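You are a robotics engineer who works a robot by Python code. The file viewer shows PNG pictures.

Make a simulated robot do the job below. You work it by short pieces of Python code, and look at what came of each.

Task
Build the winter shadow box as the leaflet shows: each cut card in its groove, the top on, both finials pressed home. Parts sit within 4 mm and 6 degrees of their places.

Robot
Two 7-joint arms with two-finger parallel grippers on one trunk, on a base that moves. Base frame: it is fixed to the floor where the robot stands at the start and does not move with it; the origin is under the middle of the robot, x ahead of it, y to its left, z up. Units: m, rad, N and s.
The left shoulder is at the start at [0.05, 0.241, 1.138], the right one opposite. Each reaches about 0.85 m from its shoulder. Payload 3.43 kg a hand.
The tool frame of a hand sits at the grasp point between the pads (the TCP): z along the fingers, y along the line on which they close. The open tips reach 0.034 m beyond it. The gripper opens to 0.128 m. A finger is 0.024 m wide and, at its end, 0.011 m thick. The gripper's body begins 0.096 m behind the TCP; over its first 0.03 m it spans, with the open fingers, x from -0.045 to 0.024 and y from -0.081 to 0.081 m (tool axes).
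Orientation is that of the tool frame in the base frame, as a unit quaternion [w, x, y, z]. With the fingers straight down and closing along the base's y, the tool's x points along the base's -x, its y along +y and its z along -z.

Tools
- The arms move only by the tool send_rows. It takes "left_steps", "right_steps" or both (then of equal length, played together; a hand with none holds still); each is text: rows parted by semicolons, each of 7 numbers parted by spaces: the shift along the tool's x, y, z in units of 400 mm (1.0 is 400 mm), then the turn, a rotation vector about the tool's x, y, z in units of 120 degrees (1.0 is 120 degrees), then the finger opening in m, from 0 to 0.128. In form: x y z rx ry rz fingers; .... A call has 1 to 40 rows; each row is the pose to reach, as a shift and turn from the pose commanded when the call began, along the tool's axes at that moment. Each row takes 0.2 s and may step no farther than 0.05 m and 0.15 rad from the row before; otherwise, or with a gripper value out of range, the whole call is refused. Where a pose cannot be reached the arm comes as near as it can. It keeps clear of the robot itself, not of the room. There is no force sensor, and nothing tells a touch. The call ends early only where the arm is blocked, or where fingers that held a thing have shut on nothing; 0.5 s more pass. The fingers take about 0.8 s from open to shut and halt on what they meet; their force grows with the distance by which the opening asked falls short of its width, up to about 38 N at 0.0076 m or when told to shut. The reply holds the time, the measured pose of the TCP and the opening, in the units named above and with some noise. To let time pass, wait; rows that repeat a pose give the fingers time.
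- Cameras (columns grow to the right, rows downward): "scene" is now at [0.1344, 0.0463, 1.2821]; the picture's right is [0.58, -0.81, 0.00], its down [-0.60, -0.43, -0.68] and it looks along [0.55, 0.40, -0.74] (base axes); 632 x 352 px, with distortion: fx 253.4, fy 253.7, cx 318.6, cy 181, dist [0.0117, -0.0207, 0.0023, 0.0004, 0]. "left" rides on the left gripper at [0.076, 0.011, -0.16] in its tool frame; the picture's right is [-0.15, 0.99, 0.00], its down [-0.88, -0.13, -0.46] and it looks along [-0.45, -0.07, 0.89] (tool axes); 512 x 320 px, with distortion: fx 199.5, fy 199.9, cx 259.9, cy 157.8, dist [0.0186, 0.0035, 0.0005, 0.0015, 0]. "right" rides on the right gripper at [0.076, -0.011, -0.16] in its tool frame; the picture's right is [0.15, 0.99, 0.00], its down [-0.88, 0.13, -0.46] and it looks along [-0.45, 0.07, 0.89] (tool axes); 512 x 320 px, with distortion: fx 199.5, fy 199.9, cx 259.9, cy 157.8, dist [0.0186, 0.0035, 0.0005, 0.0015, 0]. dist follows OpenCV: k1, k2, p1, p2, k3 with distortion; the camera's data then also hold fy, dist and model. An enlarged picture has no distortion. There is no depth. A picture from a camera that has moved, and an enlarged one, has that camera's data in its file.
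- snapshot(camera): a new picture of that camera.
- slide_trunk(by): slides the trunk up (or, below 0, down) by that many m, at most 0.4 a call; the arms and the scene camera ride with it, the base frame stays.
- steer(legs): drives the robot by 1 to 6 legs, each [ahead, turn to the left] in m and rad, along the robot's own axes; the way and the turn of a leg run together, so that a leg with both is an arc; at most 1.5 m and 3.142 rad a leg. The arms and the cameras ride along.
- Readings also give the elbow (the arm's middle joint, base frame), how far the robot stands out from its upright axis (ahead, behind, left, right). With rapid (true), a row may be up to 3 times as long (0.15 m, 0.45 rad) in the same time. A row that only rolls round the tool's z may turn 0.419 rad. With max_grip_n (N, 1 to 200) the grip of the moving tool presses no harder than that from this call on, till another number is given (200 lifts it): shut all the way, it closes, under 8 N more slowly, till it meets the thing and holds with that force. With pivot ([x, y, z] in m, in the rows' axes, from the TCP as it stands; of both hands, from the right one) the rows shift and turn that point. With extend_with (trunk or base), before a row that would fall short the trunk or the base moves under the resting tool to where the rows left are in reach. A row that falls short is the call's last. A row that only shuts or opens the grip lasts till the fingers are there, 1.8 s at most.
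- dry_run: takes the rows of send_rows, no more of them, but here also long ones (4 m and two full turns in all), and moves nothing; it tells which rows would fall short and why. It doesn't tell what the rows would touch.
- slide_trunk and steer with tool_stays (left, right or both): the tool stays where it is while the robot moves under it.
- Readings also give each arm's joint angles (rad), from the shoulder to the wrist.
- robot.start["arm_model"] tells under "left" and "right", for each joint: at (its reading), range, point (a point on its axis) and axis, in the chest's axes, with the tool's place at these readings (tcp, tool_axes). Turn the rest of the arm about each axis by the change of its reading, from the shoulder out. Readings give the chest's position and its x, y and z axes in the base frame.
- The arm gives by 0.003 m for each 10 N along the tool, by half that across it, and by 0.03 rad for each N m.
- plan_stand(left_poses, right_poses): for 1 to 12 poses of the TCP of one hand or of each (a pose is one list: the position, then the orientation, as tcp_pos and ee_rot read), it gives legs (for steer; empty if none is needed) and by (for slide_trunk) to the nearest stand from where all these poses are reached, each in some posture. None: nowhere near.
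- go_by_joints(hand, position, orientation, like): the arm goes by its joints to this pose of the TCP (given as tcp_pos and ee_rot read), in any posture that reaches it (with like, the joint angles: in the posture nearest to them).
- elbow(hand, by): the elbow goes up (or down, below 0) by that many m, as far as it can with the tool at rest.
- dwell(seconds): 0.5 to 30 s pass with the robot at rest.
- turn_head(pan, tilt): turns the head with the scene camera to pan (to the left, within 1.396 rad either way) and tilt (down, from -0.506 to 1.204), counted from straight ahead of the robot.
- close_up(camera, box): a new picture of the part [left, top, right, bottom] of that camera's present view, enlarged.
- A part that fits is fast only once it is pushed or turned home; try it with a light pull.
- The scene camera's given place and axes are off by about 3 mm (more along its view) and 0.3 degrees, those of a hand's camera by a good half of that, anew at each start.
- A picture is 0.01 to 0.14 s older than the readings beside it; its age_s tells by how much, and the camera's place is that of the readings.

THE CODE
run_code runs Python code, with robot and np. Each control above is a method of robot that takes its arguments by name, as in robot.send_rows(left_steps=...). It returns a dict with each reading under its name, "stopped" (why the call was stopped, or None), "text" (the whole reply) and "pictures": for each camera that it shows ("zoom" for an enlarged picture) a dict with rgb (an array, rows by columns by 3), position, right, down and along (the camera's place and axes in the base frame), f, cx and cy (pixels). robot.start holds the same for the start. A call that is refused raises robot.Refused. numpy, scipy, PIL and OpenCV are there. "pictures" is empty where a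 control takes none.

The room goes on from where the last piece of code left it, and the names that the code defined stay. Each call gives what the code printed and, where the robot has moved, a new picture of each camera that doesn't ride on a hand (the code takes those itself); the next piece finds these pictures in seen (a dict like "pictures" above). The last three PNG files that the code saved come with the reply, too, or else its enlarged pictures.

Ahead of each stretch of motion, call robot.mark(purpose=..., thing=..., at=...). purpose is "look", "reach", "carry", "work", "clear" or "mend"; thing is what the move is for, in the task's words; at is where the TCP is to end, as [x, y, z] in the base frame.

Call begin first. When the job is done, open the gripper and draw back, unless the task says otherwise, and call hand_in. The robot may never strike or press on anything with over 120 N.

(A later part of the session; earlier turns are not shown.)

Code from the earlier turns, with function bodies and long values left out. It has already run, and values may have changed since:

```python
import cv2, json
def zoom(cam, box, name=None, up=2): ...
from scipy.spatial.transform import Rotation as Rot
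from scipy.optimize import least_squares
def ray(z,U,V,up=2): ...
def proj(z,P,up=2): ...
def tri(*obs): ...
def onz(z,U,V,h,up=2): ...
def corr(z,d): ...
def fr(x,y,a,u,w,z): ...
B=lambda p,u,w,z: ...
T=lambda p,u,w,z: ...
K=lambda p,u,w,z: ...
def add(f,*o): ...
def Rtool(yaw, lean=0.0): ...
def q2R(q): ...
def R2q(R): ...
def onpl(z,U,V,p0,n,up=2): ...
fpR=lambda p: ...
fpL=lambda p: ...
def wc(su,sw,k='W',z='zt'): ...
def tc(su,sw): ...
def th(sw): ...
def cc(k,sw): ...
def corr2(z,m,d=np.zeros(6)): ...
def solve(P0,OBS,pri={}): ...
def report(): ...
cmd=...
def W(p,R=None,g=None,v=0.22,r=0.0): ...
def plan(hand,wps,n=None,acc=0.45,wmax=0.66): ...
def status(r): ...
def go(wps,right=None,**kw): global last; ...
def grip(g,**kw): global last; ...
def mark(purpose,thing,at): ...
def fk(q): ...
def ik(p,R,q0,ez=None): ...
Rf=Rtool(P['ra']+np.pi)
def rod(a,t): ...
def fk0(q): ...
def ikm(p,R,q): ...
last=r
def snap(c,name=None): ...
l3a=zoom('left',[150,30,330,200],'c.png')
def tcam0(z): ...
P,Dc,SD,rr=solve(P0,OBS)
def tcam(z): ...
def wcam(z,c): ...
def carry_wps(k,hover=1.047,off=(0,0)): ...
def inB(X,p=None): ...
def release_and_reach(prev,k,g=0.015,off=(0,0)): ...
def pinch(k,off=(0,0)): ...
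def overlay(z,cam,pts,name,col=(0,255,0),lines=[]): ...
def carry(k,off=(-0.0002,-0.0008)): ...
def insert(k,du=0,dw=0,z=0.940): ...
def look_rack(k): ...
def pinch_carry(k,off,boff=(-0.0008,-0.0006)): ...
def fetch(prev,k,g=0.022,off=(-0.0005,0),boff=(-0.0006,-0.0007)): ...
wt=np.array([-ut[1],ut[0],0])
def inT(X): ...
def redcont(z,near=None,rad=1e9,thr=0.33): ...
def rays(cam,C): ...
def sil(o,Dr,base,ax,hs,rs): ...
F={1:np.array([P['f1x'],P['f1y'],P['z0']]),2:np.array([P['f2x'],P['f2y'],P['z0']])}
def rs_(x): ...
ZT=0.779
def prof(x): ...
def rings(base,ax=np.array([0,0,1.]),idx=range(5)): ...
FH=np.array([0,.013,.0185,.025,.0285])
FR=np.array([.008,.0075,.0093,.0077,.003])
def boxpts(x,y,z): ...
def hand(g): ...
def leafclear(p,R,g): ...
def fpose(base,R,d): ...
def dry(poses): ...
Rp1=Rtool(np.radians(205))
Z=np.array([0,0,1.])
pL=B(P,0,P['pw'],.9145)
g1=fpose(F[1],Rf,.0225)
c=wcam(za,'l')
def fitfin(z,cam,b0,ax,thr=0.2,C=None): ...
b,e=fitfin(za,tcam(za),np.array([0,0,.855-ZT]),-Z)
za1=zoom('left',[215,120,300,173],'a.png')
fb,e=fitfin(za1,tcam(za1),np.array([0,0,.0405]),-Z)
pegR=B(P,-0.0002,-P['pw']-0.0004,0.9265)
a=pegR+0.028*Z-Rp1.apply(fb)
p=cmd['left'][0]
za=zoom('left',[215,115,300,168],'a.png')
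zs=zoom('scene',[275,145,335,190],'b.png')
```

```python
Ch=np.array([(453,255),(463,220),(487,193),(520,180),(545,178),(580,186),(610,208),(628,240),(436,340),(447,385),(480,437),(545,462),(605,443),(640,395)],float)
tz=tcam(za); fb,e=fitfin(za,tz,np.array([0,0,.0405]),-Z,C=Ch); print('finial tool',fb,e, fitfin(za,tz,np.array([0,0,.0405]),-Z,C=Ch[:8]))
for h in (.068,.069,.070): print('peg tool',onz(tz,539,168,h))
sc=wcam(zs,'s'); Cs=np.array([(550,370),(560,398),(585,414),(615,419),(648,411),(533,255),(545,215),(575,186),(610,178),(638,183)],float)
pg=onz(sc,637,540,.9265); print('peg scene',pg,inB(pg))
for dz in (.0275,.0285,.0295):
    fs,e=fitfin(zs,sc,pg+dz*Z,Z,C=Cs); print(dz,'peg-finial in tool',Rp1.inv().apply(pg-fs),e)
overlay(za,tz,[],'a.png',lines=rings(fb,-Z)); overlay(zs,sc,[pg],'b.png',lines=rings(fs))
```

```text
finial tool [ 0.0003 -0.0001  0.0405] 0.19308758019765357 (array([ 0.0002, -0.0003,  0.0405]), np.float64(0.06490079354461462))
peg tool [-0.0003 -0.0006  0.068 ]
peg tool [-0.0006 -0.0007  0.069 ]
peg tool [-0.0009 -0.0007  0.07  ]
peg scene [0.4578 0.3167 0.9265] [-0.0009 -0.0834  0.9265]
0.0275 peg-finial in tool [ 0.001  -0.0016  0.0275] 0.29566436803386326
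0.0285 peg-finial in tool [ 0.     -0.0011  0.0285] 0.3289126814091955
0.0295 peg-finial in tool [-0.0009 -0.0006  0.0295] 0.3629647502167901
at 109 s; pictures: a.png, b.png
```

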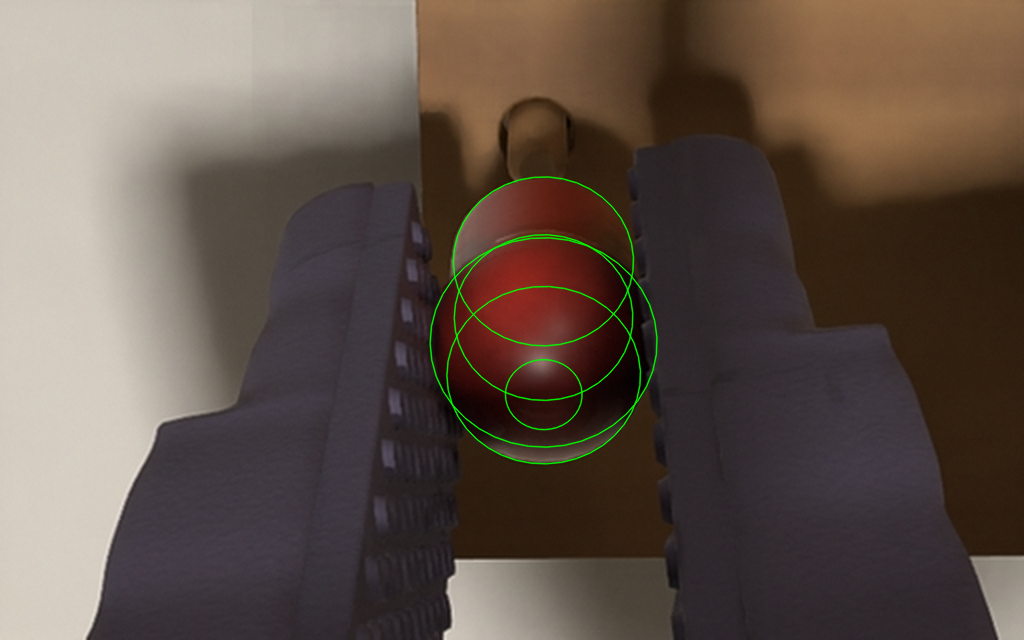

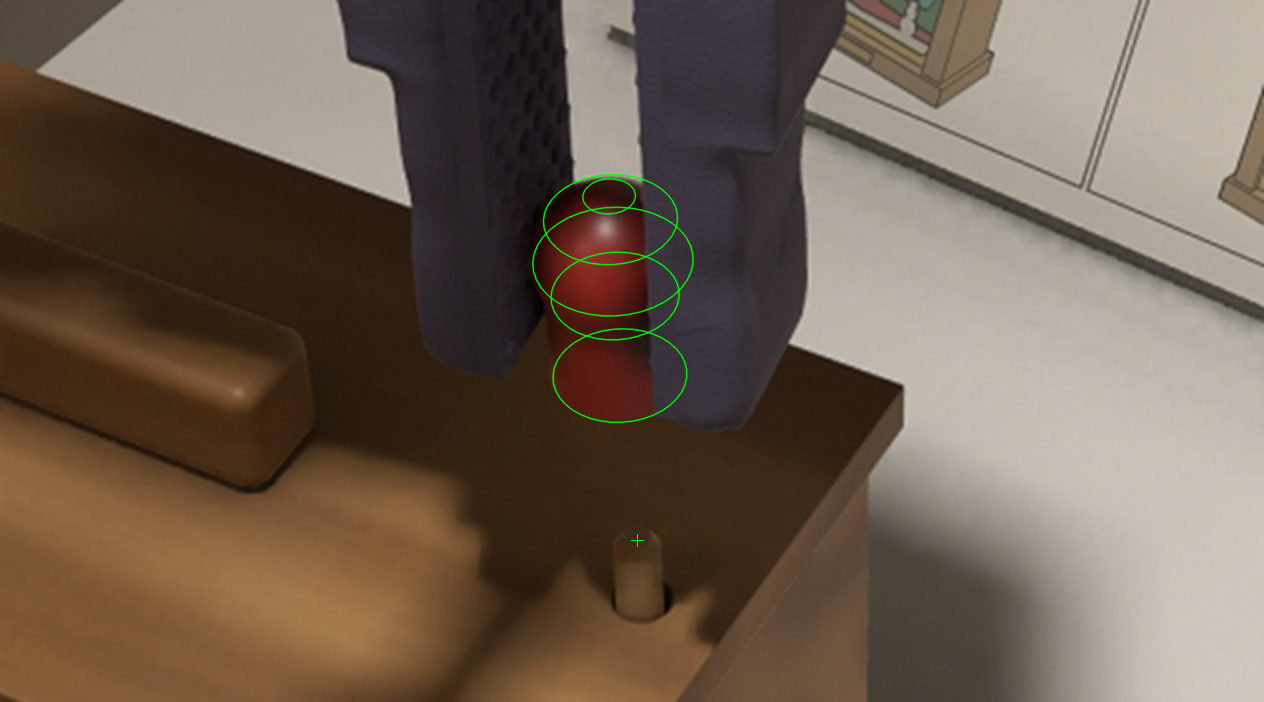

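```python
p=cmd['left'][0]+Rp1.apply([-0.0009,-0.0006,0]); zc1=p[2]-0.0295; print(zc1)
at=np.array([p[0],p[1],zc1-0.007]); mark('carry','first finial',at)
go([W([p[0],p[1],zc1+0.012],v=.05),W([p[0],p[1],zc1+0.003],v=.03),W(at,v=.015)])
za=zoom('left',[215,115,300,168]); overlay(za,tcam(za),[],'a.png',lines=rings(fb,-Z,[0,3])); zs=zoom('scene',[275,150,335,195],'b.png')
```

```text
0.9655
t 111.5 stopped None tcp [0.4589, 0.3175, 0.9581] err mm [-0.2 -0.3 -0.4] rot mrad [ 0.4 -2.   1.2] grip 0.0175 
  q [2.035, 1.04, -1.929, 2.063, 1.796, -1.506, 1.262] elbow [0.2416, 0.5234, 1.2081] chest [0.11, -0.0005, 1.1379] [-0.309, 0.092]
at 111 s; pictures: scene, a.png, b.png
```

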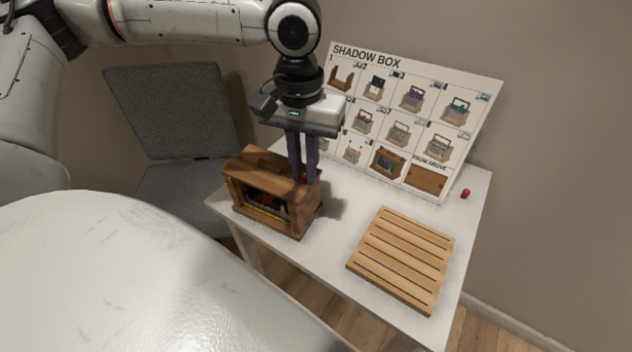

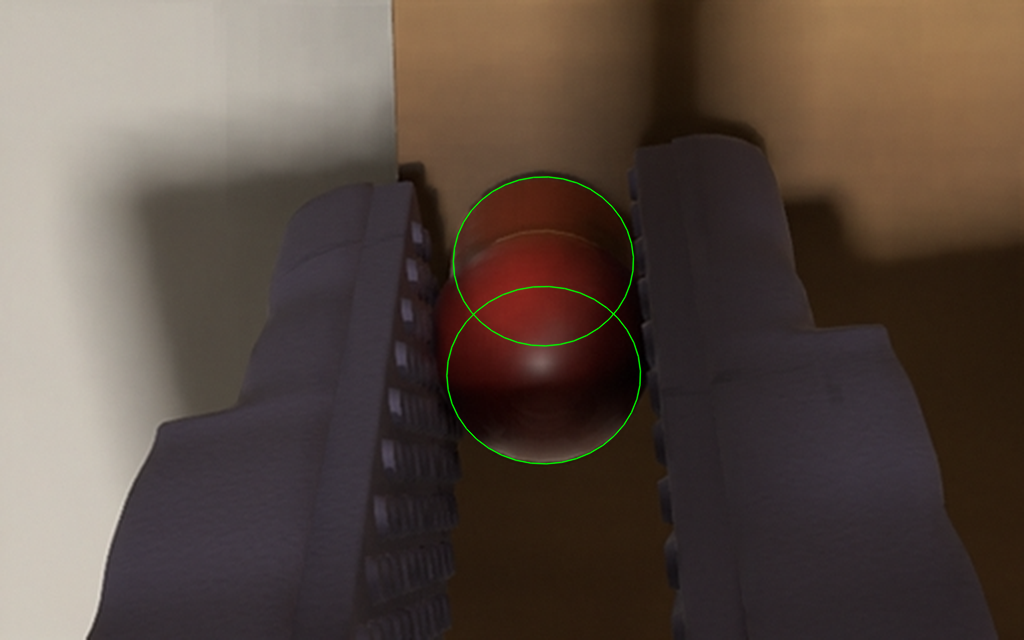

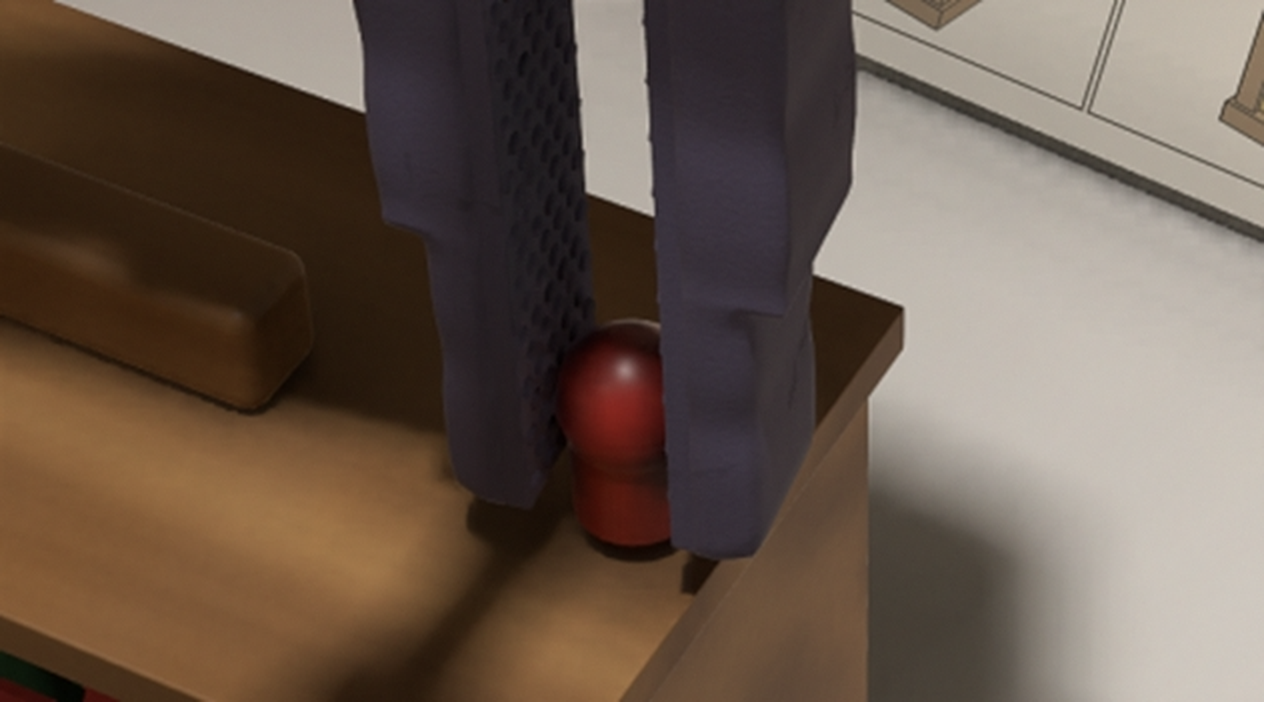

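```python
p=cmd['left'][0]; at=np.array([p[0],p[1],0.947]); mark('work','first finial',[p[0],p[1],0.954])
go([W(at,v=.015)])
za=zoom('left',[215,115,300,168]); overlay(za,tcam(za),[],'a.png',lines=rings(fb,-Z,[0,3]))
zsP=zoom('scene',[275,150,335,195]); overlay(zsP,wcam(zsP,'s'),[],'b.png',lines=rings(np.array([pg[0],pg[1],.9145]),Z,[0,3]))
zsW=zoom('scene',[262,165,345,245],'c.png')
```

```text
t 112.7 stopped None tcp [0.4576, 0.3162, 0.9539] err mm [-1.5 -1.6  6.9] rot mrad [-2.2 -8.7 -3.1] grip 0.0175 
  q [2.023, 1.044, -1.93, 2.066, 1.782, -1.494, 1.262] elbow [0.2399, 0.5241, 1.2072] chest [0.1102, -0.0024, 1.1372] [-0.309, 0.092]
at 113 s; pictures: scene, a.png, b.png, c.png
```

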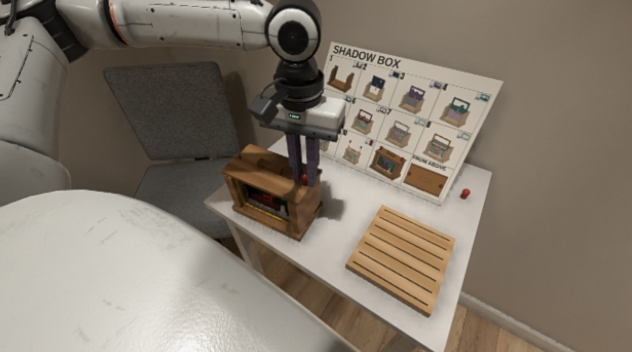

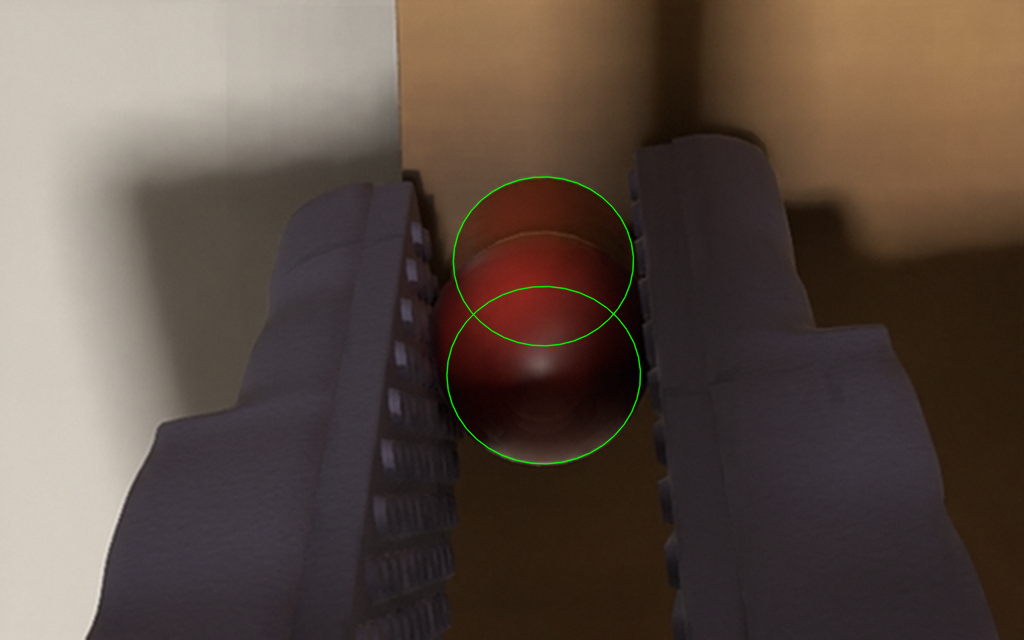

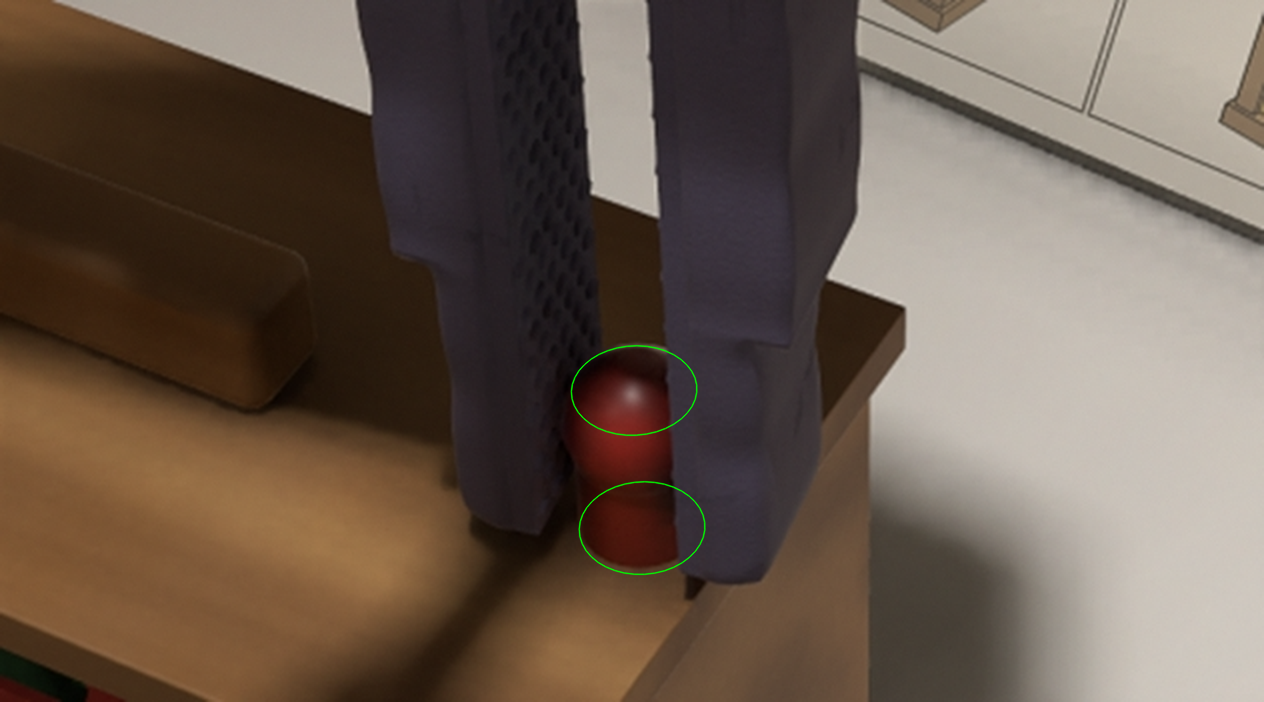

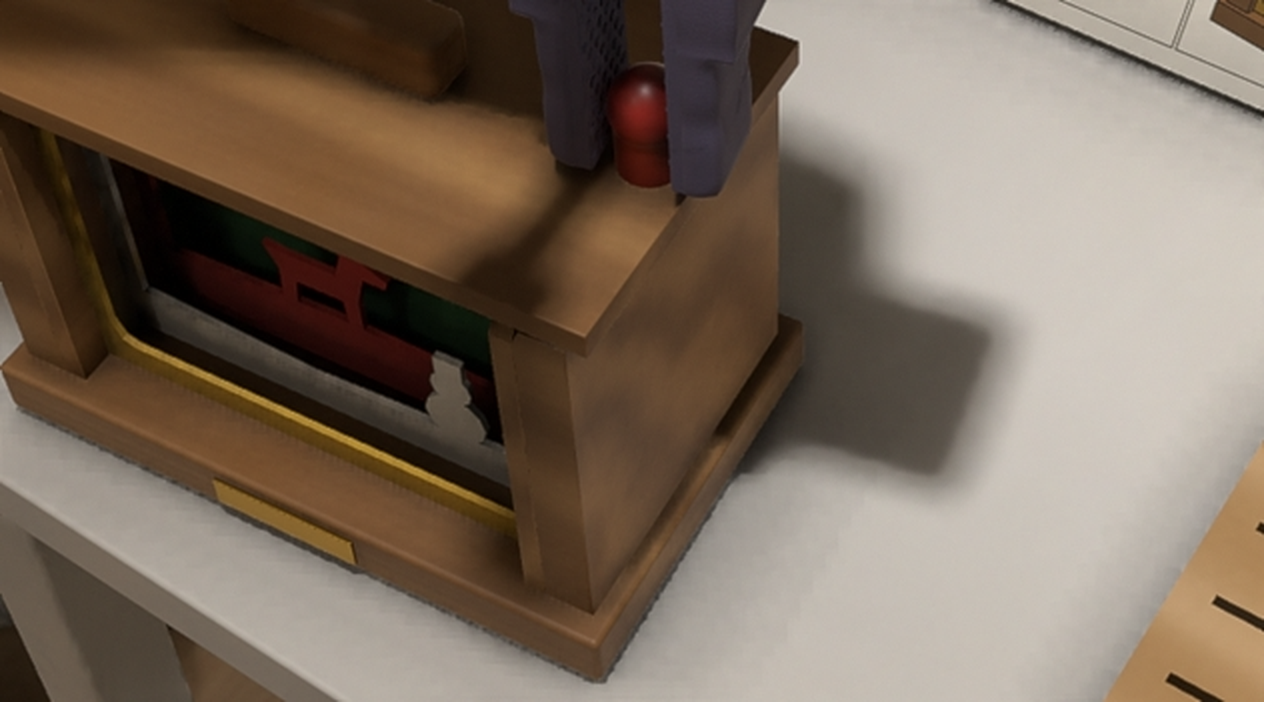

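```python
at=np.array([p[0],p[1],0.9572]); mark('work','first finial',at)
go([W(at,v=.015)])
za=zoom('left',[215,115,300,168]); overlay(za,tcam(za),[],'a.png',lines=rings(fb,-Z,[0,3]))
zsQ=zoom('scene',[275,150,335,195]); overlay(zsQ,wcam(zsP,'s'),[],'b.png',lines=rings(np.array([pg[0],pg[1],.9145]),Z,[0,3]))
zsX=zoom('scene',[262,165,345,245],'c.png')
def shift(z1,z2,U,V,r=16):
    g=lambda z:cv2.resize(z['rgb'],None,fx=4,fy=4,interpolation=cv2.INTER_CUBIC)
    a,b=g(z1),g(z2); u,v,r=2*U,2*V,2*r; m=50
    v0,u0=max(0,v-r-m),max(0,u-r-m)
    s=cv2.matchTemplate(b[v0:v+r+m,u0:u+r+m],a[v-r:v+r,u-r:u+r],cv2.TM_CCOEFF_NORMED); _,mx,_,l=cv2.minMaxLoc(s)
    return (l[0]+u0-(u-r))/2,(l[1]+v0-(v-r))/2,round(mx,2)
for n_,uv in [('finial',(640,100)),('top corner',(587,340)),('base corner',(602,660)),('base back',(795,335)),('leaflet',(1175,45))]: print(n_,shift(zsW,zsX,*uv,r=22))
```

```text
t 114.0 stopped None tcp [0.4605, 0.3188, 0.9553] err mm [ 1.4  1.  -1.9] rot mrad [-3.9 -0.9  3.2] grip 0.0175 
  q [2.025, 1.042, -1.923, 2.063, 1.789, -1.503, 1.26] elbow [0.2399, 0.5241, 1.2072] chest [0.1096, -0.0001, 1.1371] [-0.309, 0.092]
finial (-1.5, -9.5, 0.99)
top corner (-0.5, -7.5, 0.99)
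base corner (4.0, -3.0, 0.95)
base back (1.0, -6.5, 0.99)
leaflet (0.5, -1.5, 0.97)
at 114 s; pictures: scene, a.png, b.png, c.png
```

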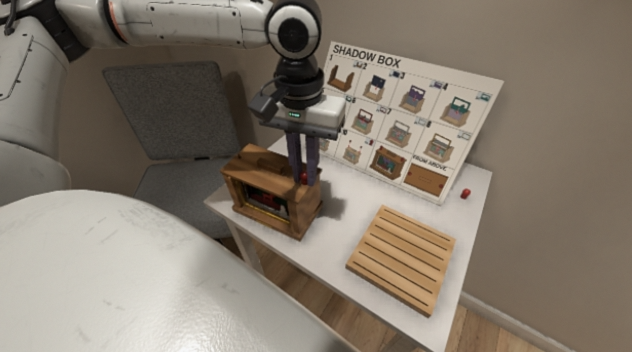

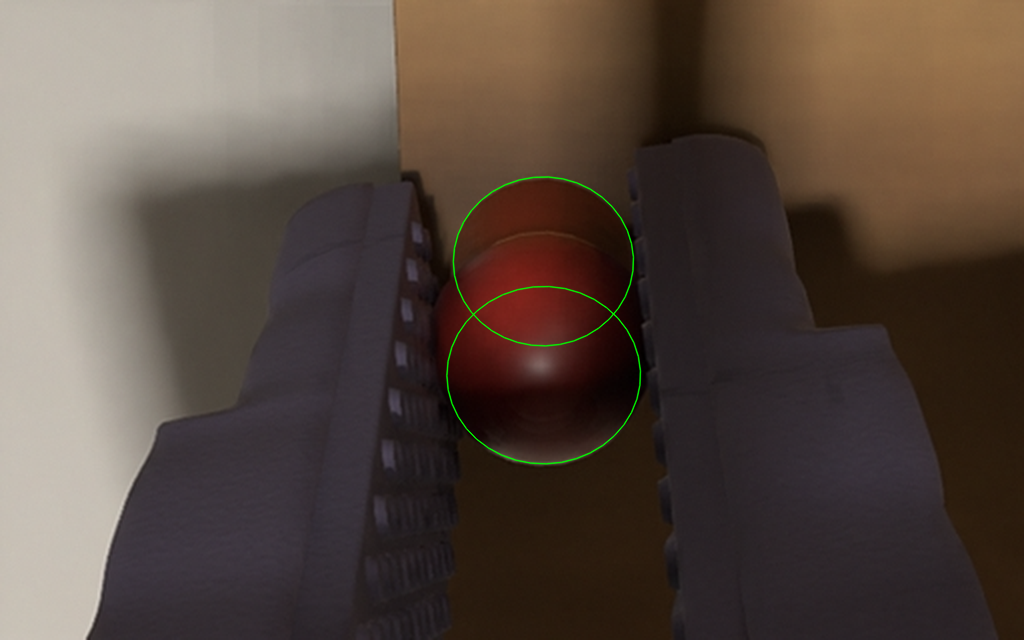

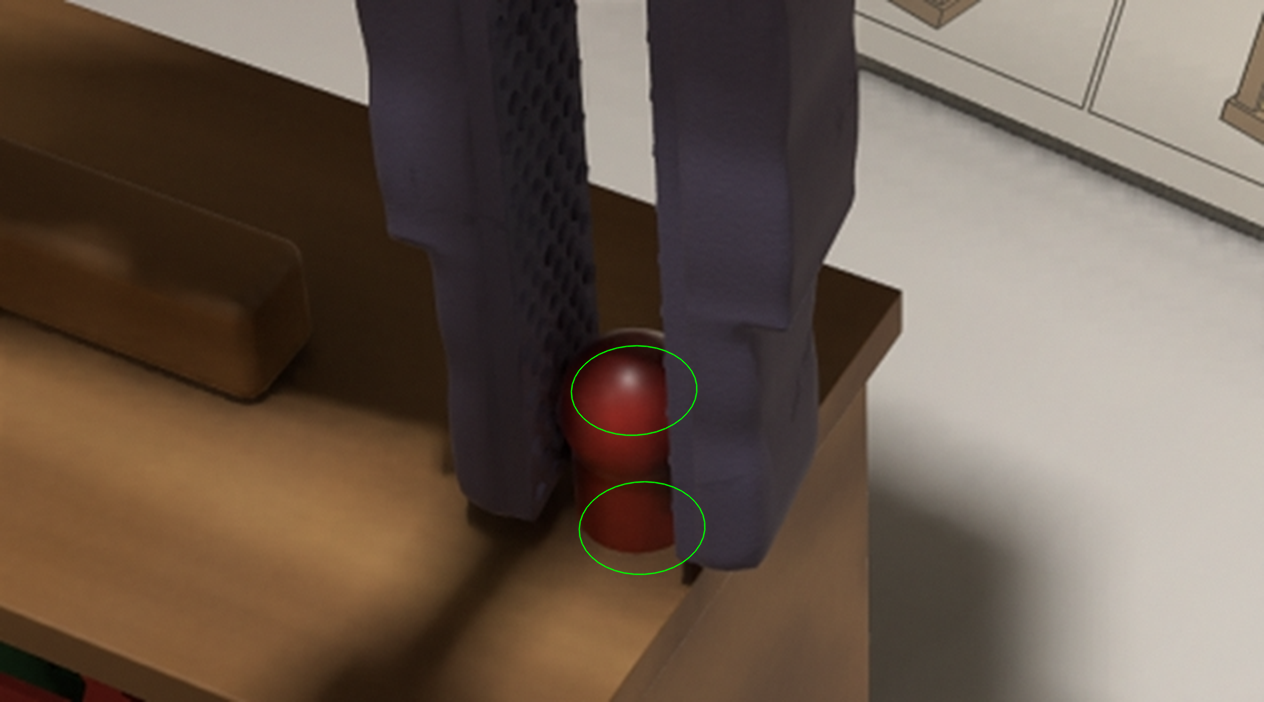

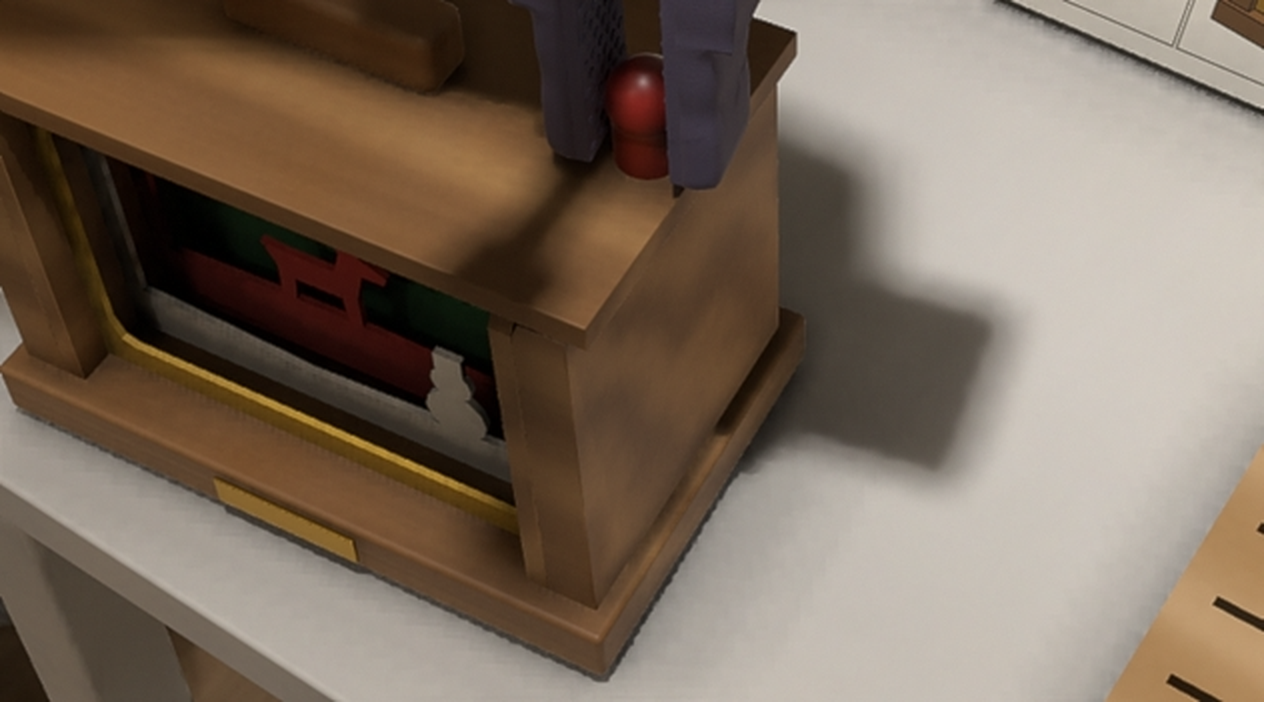

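```python
at=np.array([p[0],p[1],0.9532]); mark('work','first finial',at); go([W(at,v=.015)])
mark('clear','first finial',[p[0],p[1],1.01]); grip(0.029,max_grip_n=200)
Rf2=Rtool(np.radians(201),-np.radians(30)); Rp2=Rtool(np.radians(218),-np.radians(30))
g2=fpose(F[2],Rf2,.025); h2=fpose(pL,Rp2,.025); ax2=Rf2.apply(Z)
w=[W([p[0],p[1],1.015],r=0.025,v=.15),W(g2-ax2*.15-wt*.008,Rf2,r=.05),W(g2-ax2*.04-wt*.002,v=.12)]
def pathclear(w,g):
    p0,R0,_=cmd['left']; rows=plan('left',w,n=60)[0]; out=[]
    for r_ in rows.split(';'):
        x=np.array(r_.split(),float); out.append(leafclear(p0+R0.apply(x[:3]*.4),R0*Rot.from_rotvec(x[3:6]*np.radians(120)),g)[0])
    return np.round(out[::-3][::-1],3)
print(pathclear(w+[W(g2)],.029))
print(robot.dry_run(left_steps=plan('left',w+[W(g2)])[0])['text'])
print(dry([(w[0]['p'],Rp1),(w[1]['p'],Rf2),(g2,Rf2),(g2-ax2*.18,Rf2),(h2+.07*Z,Rp2),(h2-.01*Z,Rp2)]))
t3=tcam(l3a)
for uv in [(803,408),(850,480),(895,545),(940,605)]: print(onpl(t3,*uv,np.array([.012,0,0]),np.array([1.,0,0])), onpl(t3,*uv,np.array([-.012,0,0]),np.array([1.,0,0])))
print(onz(t3,700,353,.034))
```

```text
t 114.7 stopped None tcp [0.4613, 0.317, 0.9545] err mm [ 2.2 -0.8  1.3] rot mrad [-3.  -4.8  1.2] grip 0.0175 
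  q [2.019, 1.042, -1.923, 2.065, 1.782, -1.497, 1.264] elbow [0.2431, 0.5259, 1.2037] chest [0.1104, -0.0004, 1.1369] [-0.309, 0.092]
t 115.5 stopped None tcp [0.4596, 0.318, 0.9528] err mm [ 0.5  0.2 -0.4] rot mrad [-3.  -4.8  1.2] grip 0.0294 
  q [2.018, 1.044, -1.925, 2.066, 1.78, -1.497, 1.264] elbow [0.2431, 0.5259, 1.2037] chest [0.1103, -0.0001, 1.1368] [-0.309, 0.092]
[0.247 0.257 0.267 0.251 0.229 0.207 0.186 0.164 0.143 0.122 0.104 0.087 0.066 0.047 0.032 0.021 0.019 0.009 0.009 0.008]
every row is in reach
every row is in reach
[ 0.012   0.0472 -0.0116] [-0.012   0.0605  0.0432]
[ 0.012   0.0468 -0.0446] [-0.012   0.06   -0.0021]
[ 0.012   0.0469 -0.0656] [-0.012   0.0602 -0.0307]
[ 0.012   0.0474 -0.0802] [-0.012   0.0609 -0.0508]
[0.0118 0.0316 0.034 ]
at 116 s; pictures: scene
```

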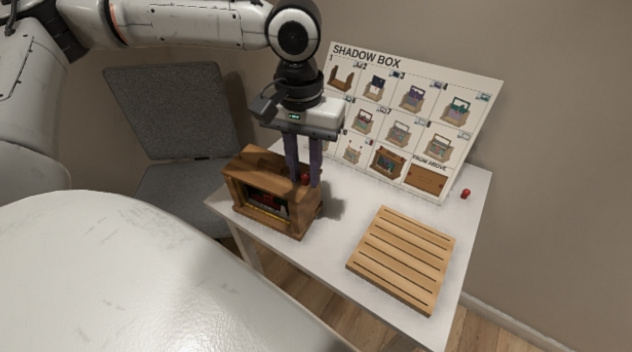

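```python
mark('reach','second finial',g2); go(w)
za=zoom('left',[215,105,300,158]); overlay(za,wcam(za,'l'),[],'a.png',lines=rings(F[2],idx=[0,2]))
snap('left','b.png')
zs1=zoom('scene',[215,135,335,215],'c.png')
```

```text
t 119.1 stopped None tcp [0.7615, 0.0713, 0.8528] err mm [-0.4 -0.6 -1. ] rot mrad [-2.7  2.5 -0.6] grip 0.0294 
  q [1.6, -0.176, -2.009, 0.81, 1.377, -1.103, 1.349] elbow [0.4336, 0.2201, 1.1367] chest [0.1103, -0.0001, 1.137] [-0.309, 0.092]
at 119 s; pictures: scene, a.png, b.png, c.png
```

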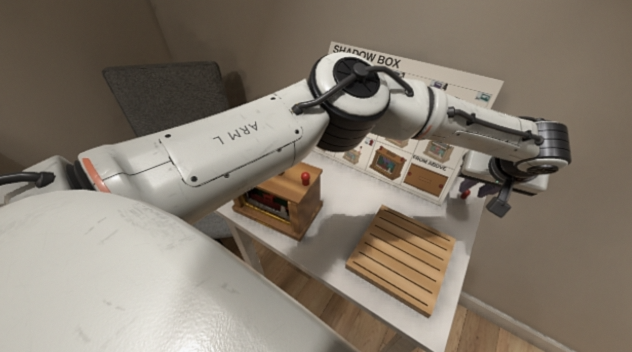

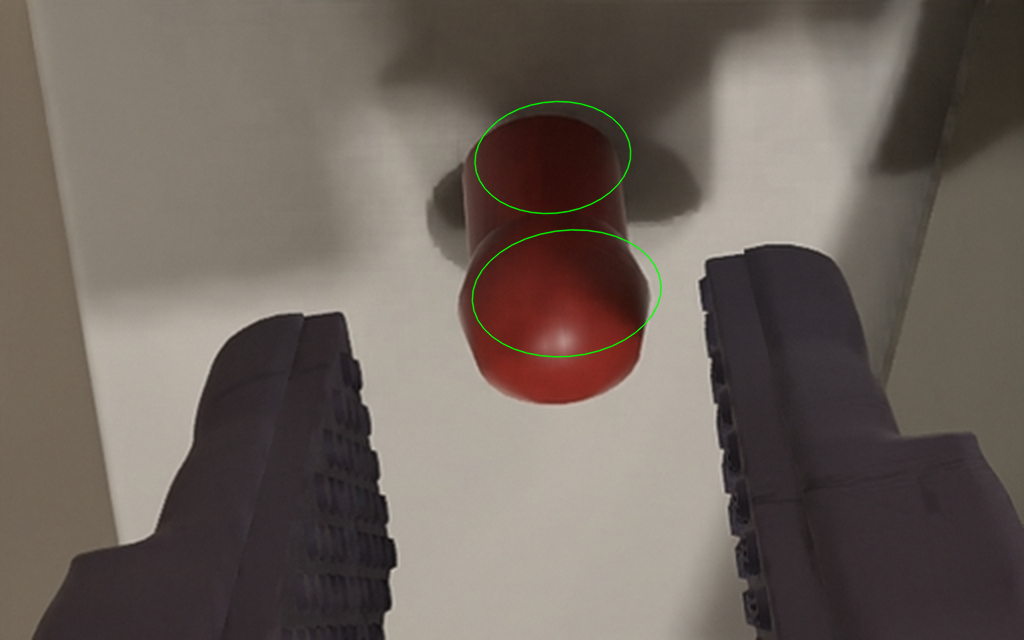

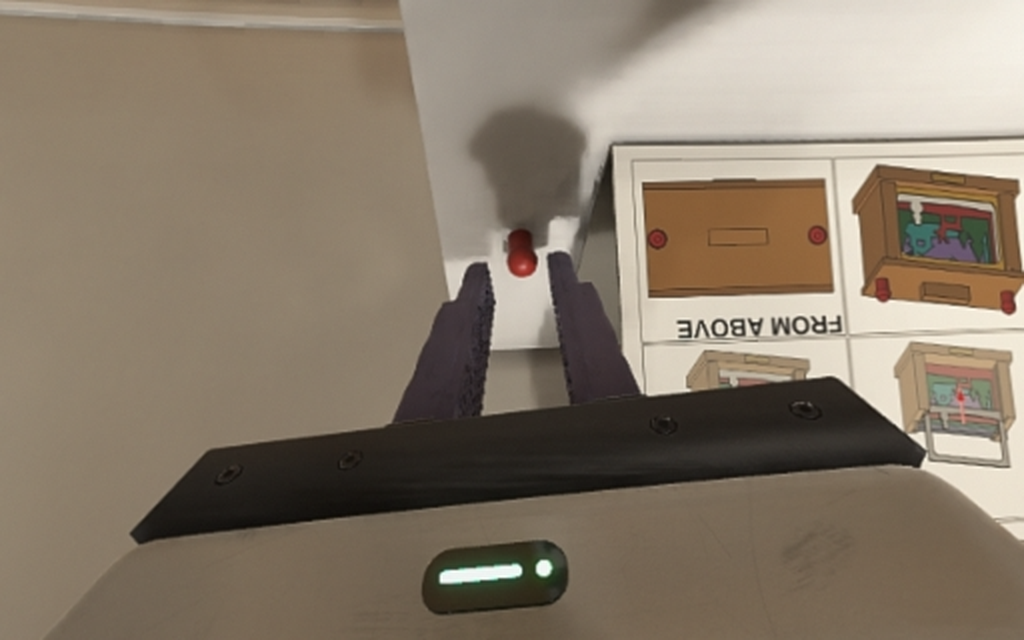

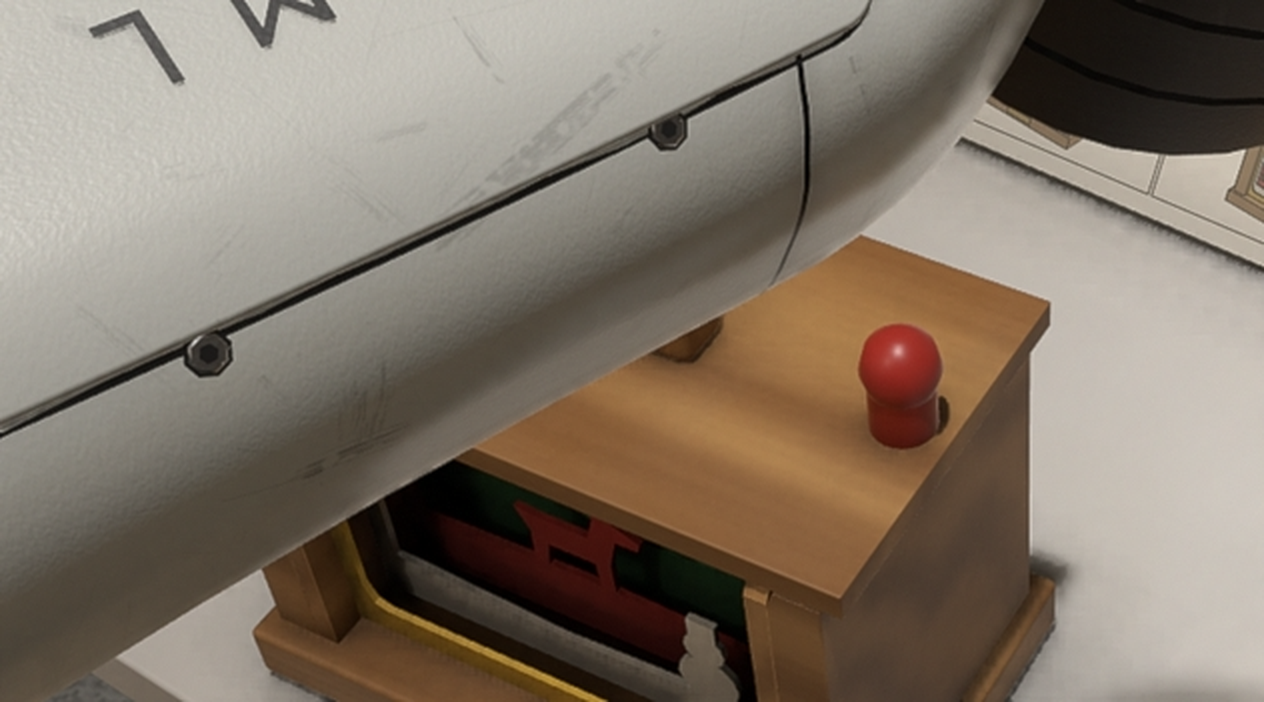

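```python
up2=Rf2.inv().apply(Z); pc=cmd['left'][0]; b0=Rf2.inv().apply(F[2]-(pc+np.array(last['left_tcp_pos']))/2)
b,e=fitfin(za,tcam(za),b0,up2,thr=0.25); print(b0,b,e); assert e<0.4 and np.linalg.norm(b-b0)<.005
dl=Rf2.inv().apply(pc+Rf2.apply(b)-F[2]); print(dl)
a=g2+Rf2.apply([dl[0]*.5,dl[1]+.0002,dl[2]*.5])+0.0007*Z; mark('reach','second finial',a)
go([W(a-ax2*.025,v=.05),W(a,v=.05)])
grip(0.0,max_grip_n=34)
za2=zoom('left',[215,115,300,168],'a.png'); zs=zoom('scene',[430,165,510,215],'b.png')
```

```text
[0.0084 0.0022 0.0809] [0.0079 0.0007 0.0812] 0.26227863685278285
[-0.0011 -0.0013  0.    ]
t 120.5 stopped None tcp [0.7803, 0.0803, 0.8197] err mm [-0.8  0.1 -0.4] rot mrad [-4.3  0.3 -1.2] grip 0.0294 
  q [1.484, -0.25, -2.002, 0.567, 1.37, -1.044, 1.216] elbow [0.4284, 0.196, 1.1045] chest [0.1104, -0.0001, 1.137] [-0.309, 0.092]
t 121.5 stopped None tcp [0.7802, 0.08, 0.8197] err mm [-0.9 -0.2 -0.4] rot mrad [-4.3  0.3 -1.2] grip 0.0174 
  q [1.485, -0.25, -2.004, 0.569, 1.37, -1.044, 1.216] elbow [0.4284, 0.196, 1.1045] chest [0.1103, -0.0001, 1.137] [-0.309, 0.092]
at 122 s; pictures: scene, a.png, b.png
```

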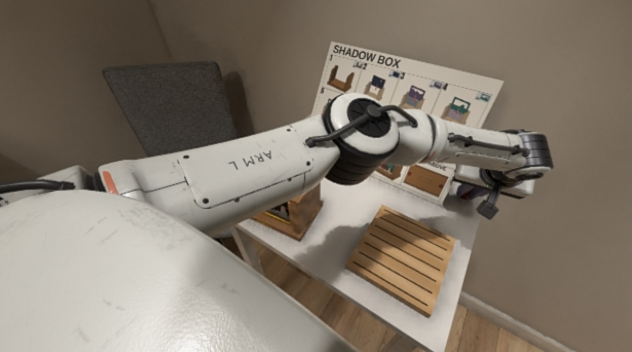

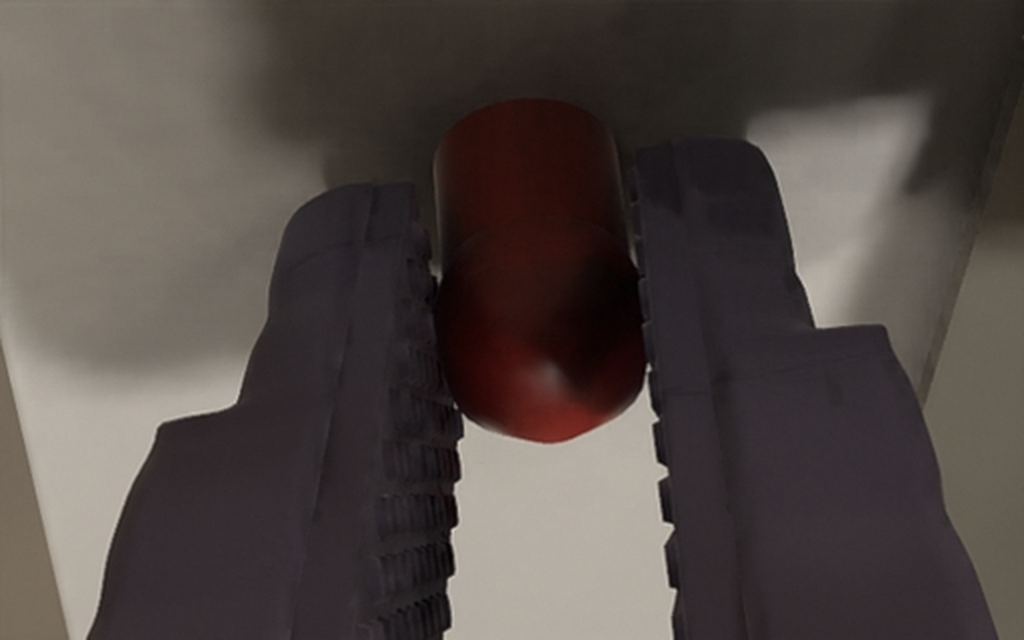

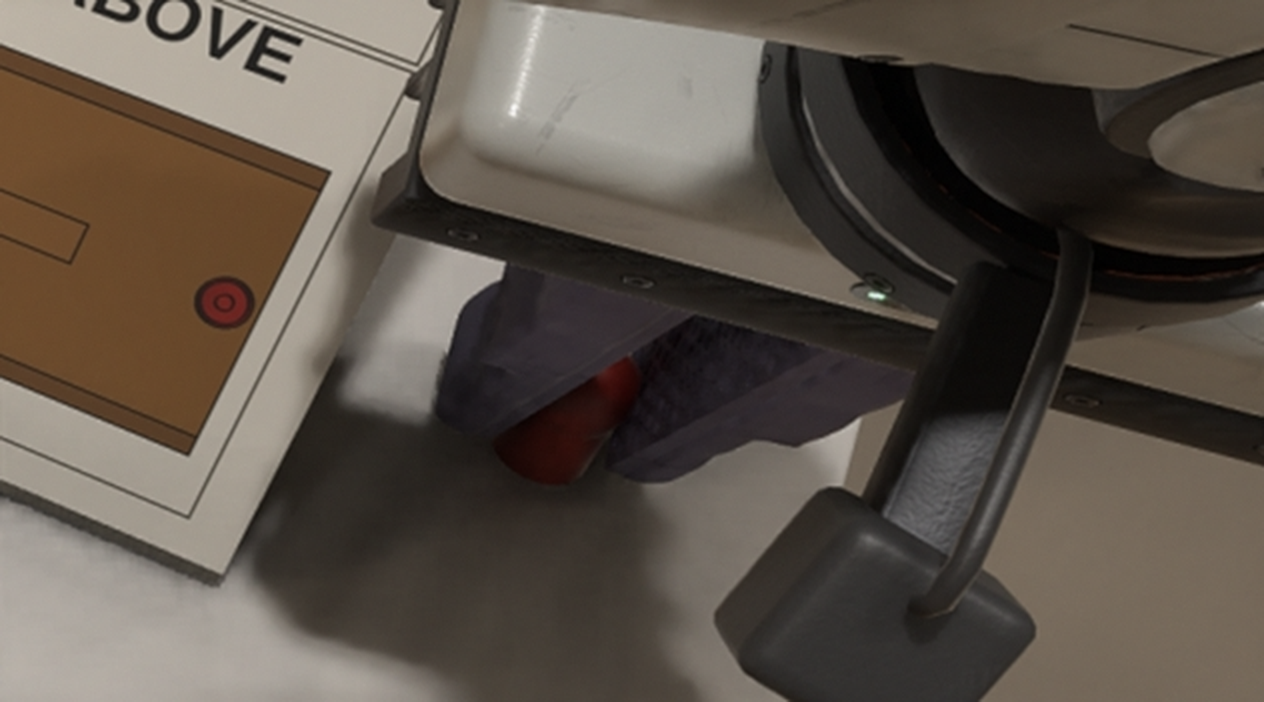

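```python
Ch2=np.array([(434,165),(445,135),(475,110),(525,98),(570,103),(603,122),(617,150),(462,414),(500,433),(548,443),(595,428),(635,398)],float)
b0=Rf2.inv().apply(F[2]-np.array([0.7807,0.0803,0.8197]))
fb2,e=fitfin(za2,tcam(za2),b0,up2,C=Ch2); print(b0,fb2,e)
pegL=B(P,-0.0006,P['pw']-0.0008,0.9265); a=pegL+0.015*Z-Rp2.apply(fb2); p=cmd['left'][0]
w=[W(p+.006*Z-ax2*.006,v=.05,r=.005),W(p-ax2*.215,r=0.06),W(a+.032*Z,Rp2,r=.028),W(a,v=.06)]
print(pathclear(w,.018)); d=robot.dry_run(left_steps=plan('left',w+[W(a-.037*Z)])[0])['text']; print(d); assert 'every row' in d
mark('carry','second finial',a-0.02*Z); go(w)
za=zoom('left',[215,110,300,163],'a.png'); zs=zoom('scene',[212,122,282,172],'b.png')
```

```text
[0.0097 0.0009 0.0414] [ 0.0098 -0.0003  0.0413] 0.20439133165923254
[0.015 0.014 0.023 0.041 0.075 0.11  0.136 0.147 0.161 0.175 0.19  0.204 0.219 0.233 0.248 0.262 0.277 0.285 0.279 0.275]
every row is in reach
t 125.9 stopped None tcp [0.4002, 0.4687, 0.9818] err mm [ 0.2  0.9 -0.4] rot mrad [0.2 1.4 3.5] grip 0.0174 
  q [2.426, 1.74, -2.143, 2.459, 1.201, -1.672, 1.199] elbow [0.0613, 0.5495, 1.1041] chest [0.1103, -0.0001, 1.1366] [-0.309, 0.092]
at 126 s; pictures: scene, a.png, b.png
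```

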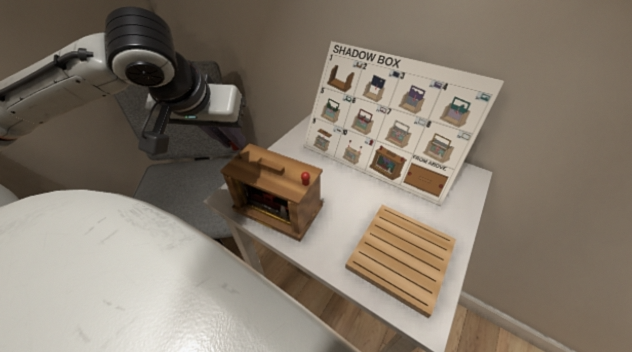

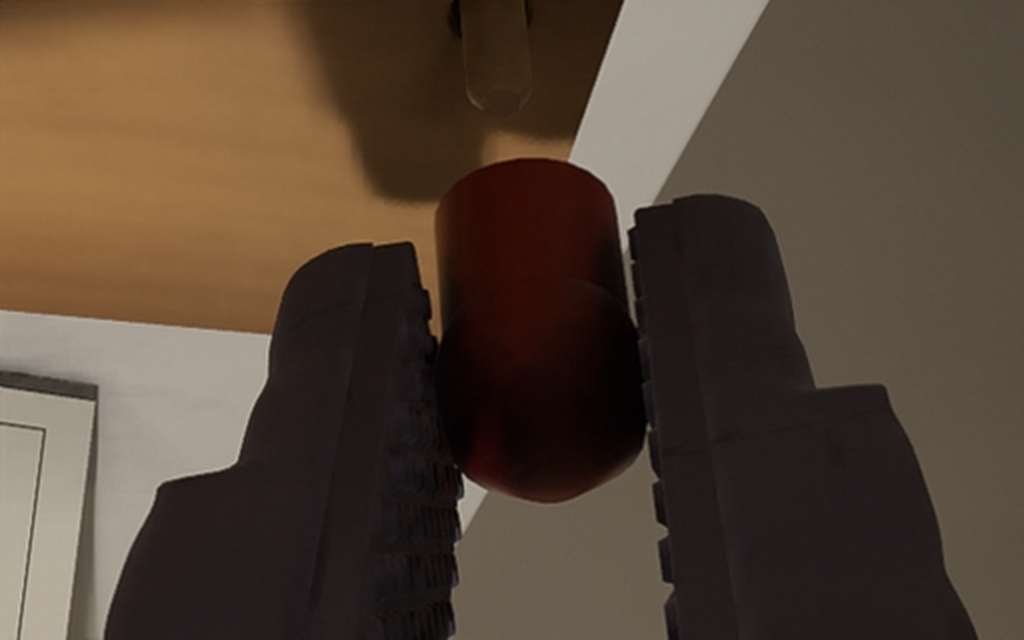

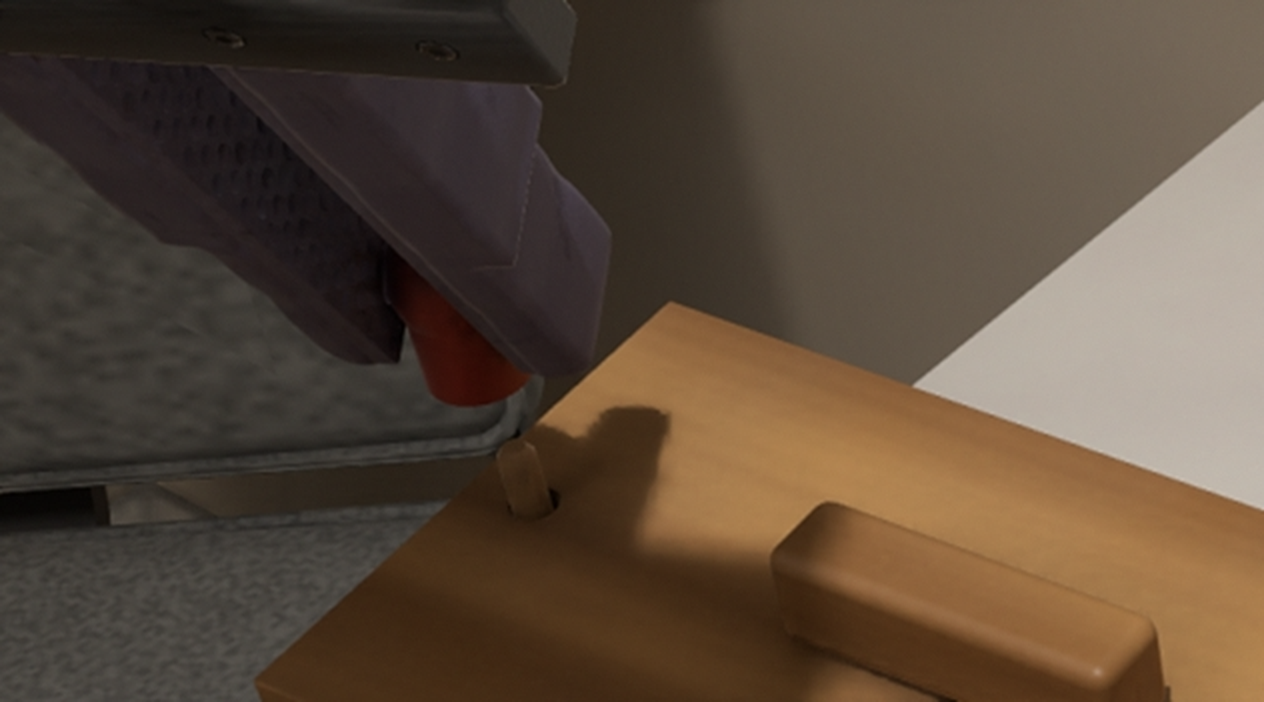

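```python
tz=tcam(za); sc=wcam(zs,'s'); Rh=Rtool(np.radians(218))
fb2b,e=fitfin(za,tz,fb2,up2,C=np.array([(435,222),(445,195),(475,170),(525,158),(570,163),(603,182),(617,210)],float)); print(fb2,fb2b,e)
pg2=onz(sc,515,447,.9265); print(inB(pg2))
Cs=np.array([(430,390),(442,401),(468,406),(500,401),(522,387),(529,376),(408,327)],float)
for dz in (.013,.014,.015,.016,.017):
    ph=onpl(tz,501,102,fb2-up2*dz,up2); fs,e=fitfin(zs,sc,pg2+dz*Z,Z,C=Cs)
    print(dz,'hand',(Rh.inv().apply(Rp2.apply(ph-fb2b))*1000).round(2),'scene',(Rh.inv().apply(pg2-fs)*1000).round(2),round(e,2))
fs,e=fitfin(zs,sc,pg2+.015*Z,Z,C=Cs)
overlay(za,tz,[fb2b-up2*.015],'a.png',lines=rings(fb2b,up2)); overlay(zs,sc,[pg2],'b.png',lines=rings(fs))
zw=zoom('left',[90,40,310,180],'c.png')
```

```text
[ 0.0098 -0.0003  0.0413] [ 0.0095 -0.0003  0.0415] 0.03401084556170549
[-0.0002  0.0821  0.9265]
0.013 hand [ 1.57 -1.14 13.  ] scene [ 1.94 -3.11 13.  ] 0.19
0.014 hand [ 0.55 -1.22 14.  ] scene [ 0.83 -2.48 14.  ] 0.19
0.015 hand [-0.48 -1.3  15.  ] scene [-0.29 -1.85 15.  ] 0.19
0.016 hand [-1.5  -1.39 16.  ] scene [-1.4  -1.22 16.  ] 0.19
0.017 hand [-2.53 -1.47 17.  ] scene [-2.52 -0.59 17.  ] 0.19
at 126 s; pictures: a.png, b.png, c.png
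```

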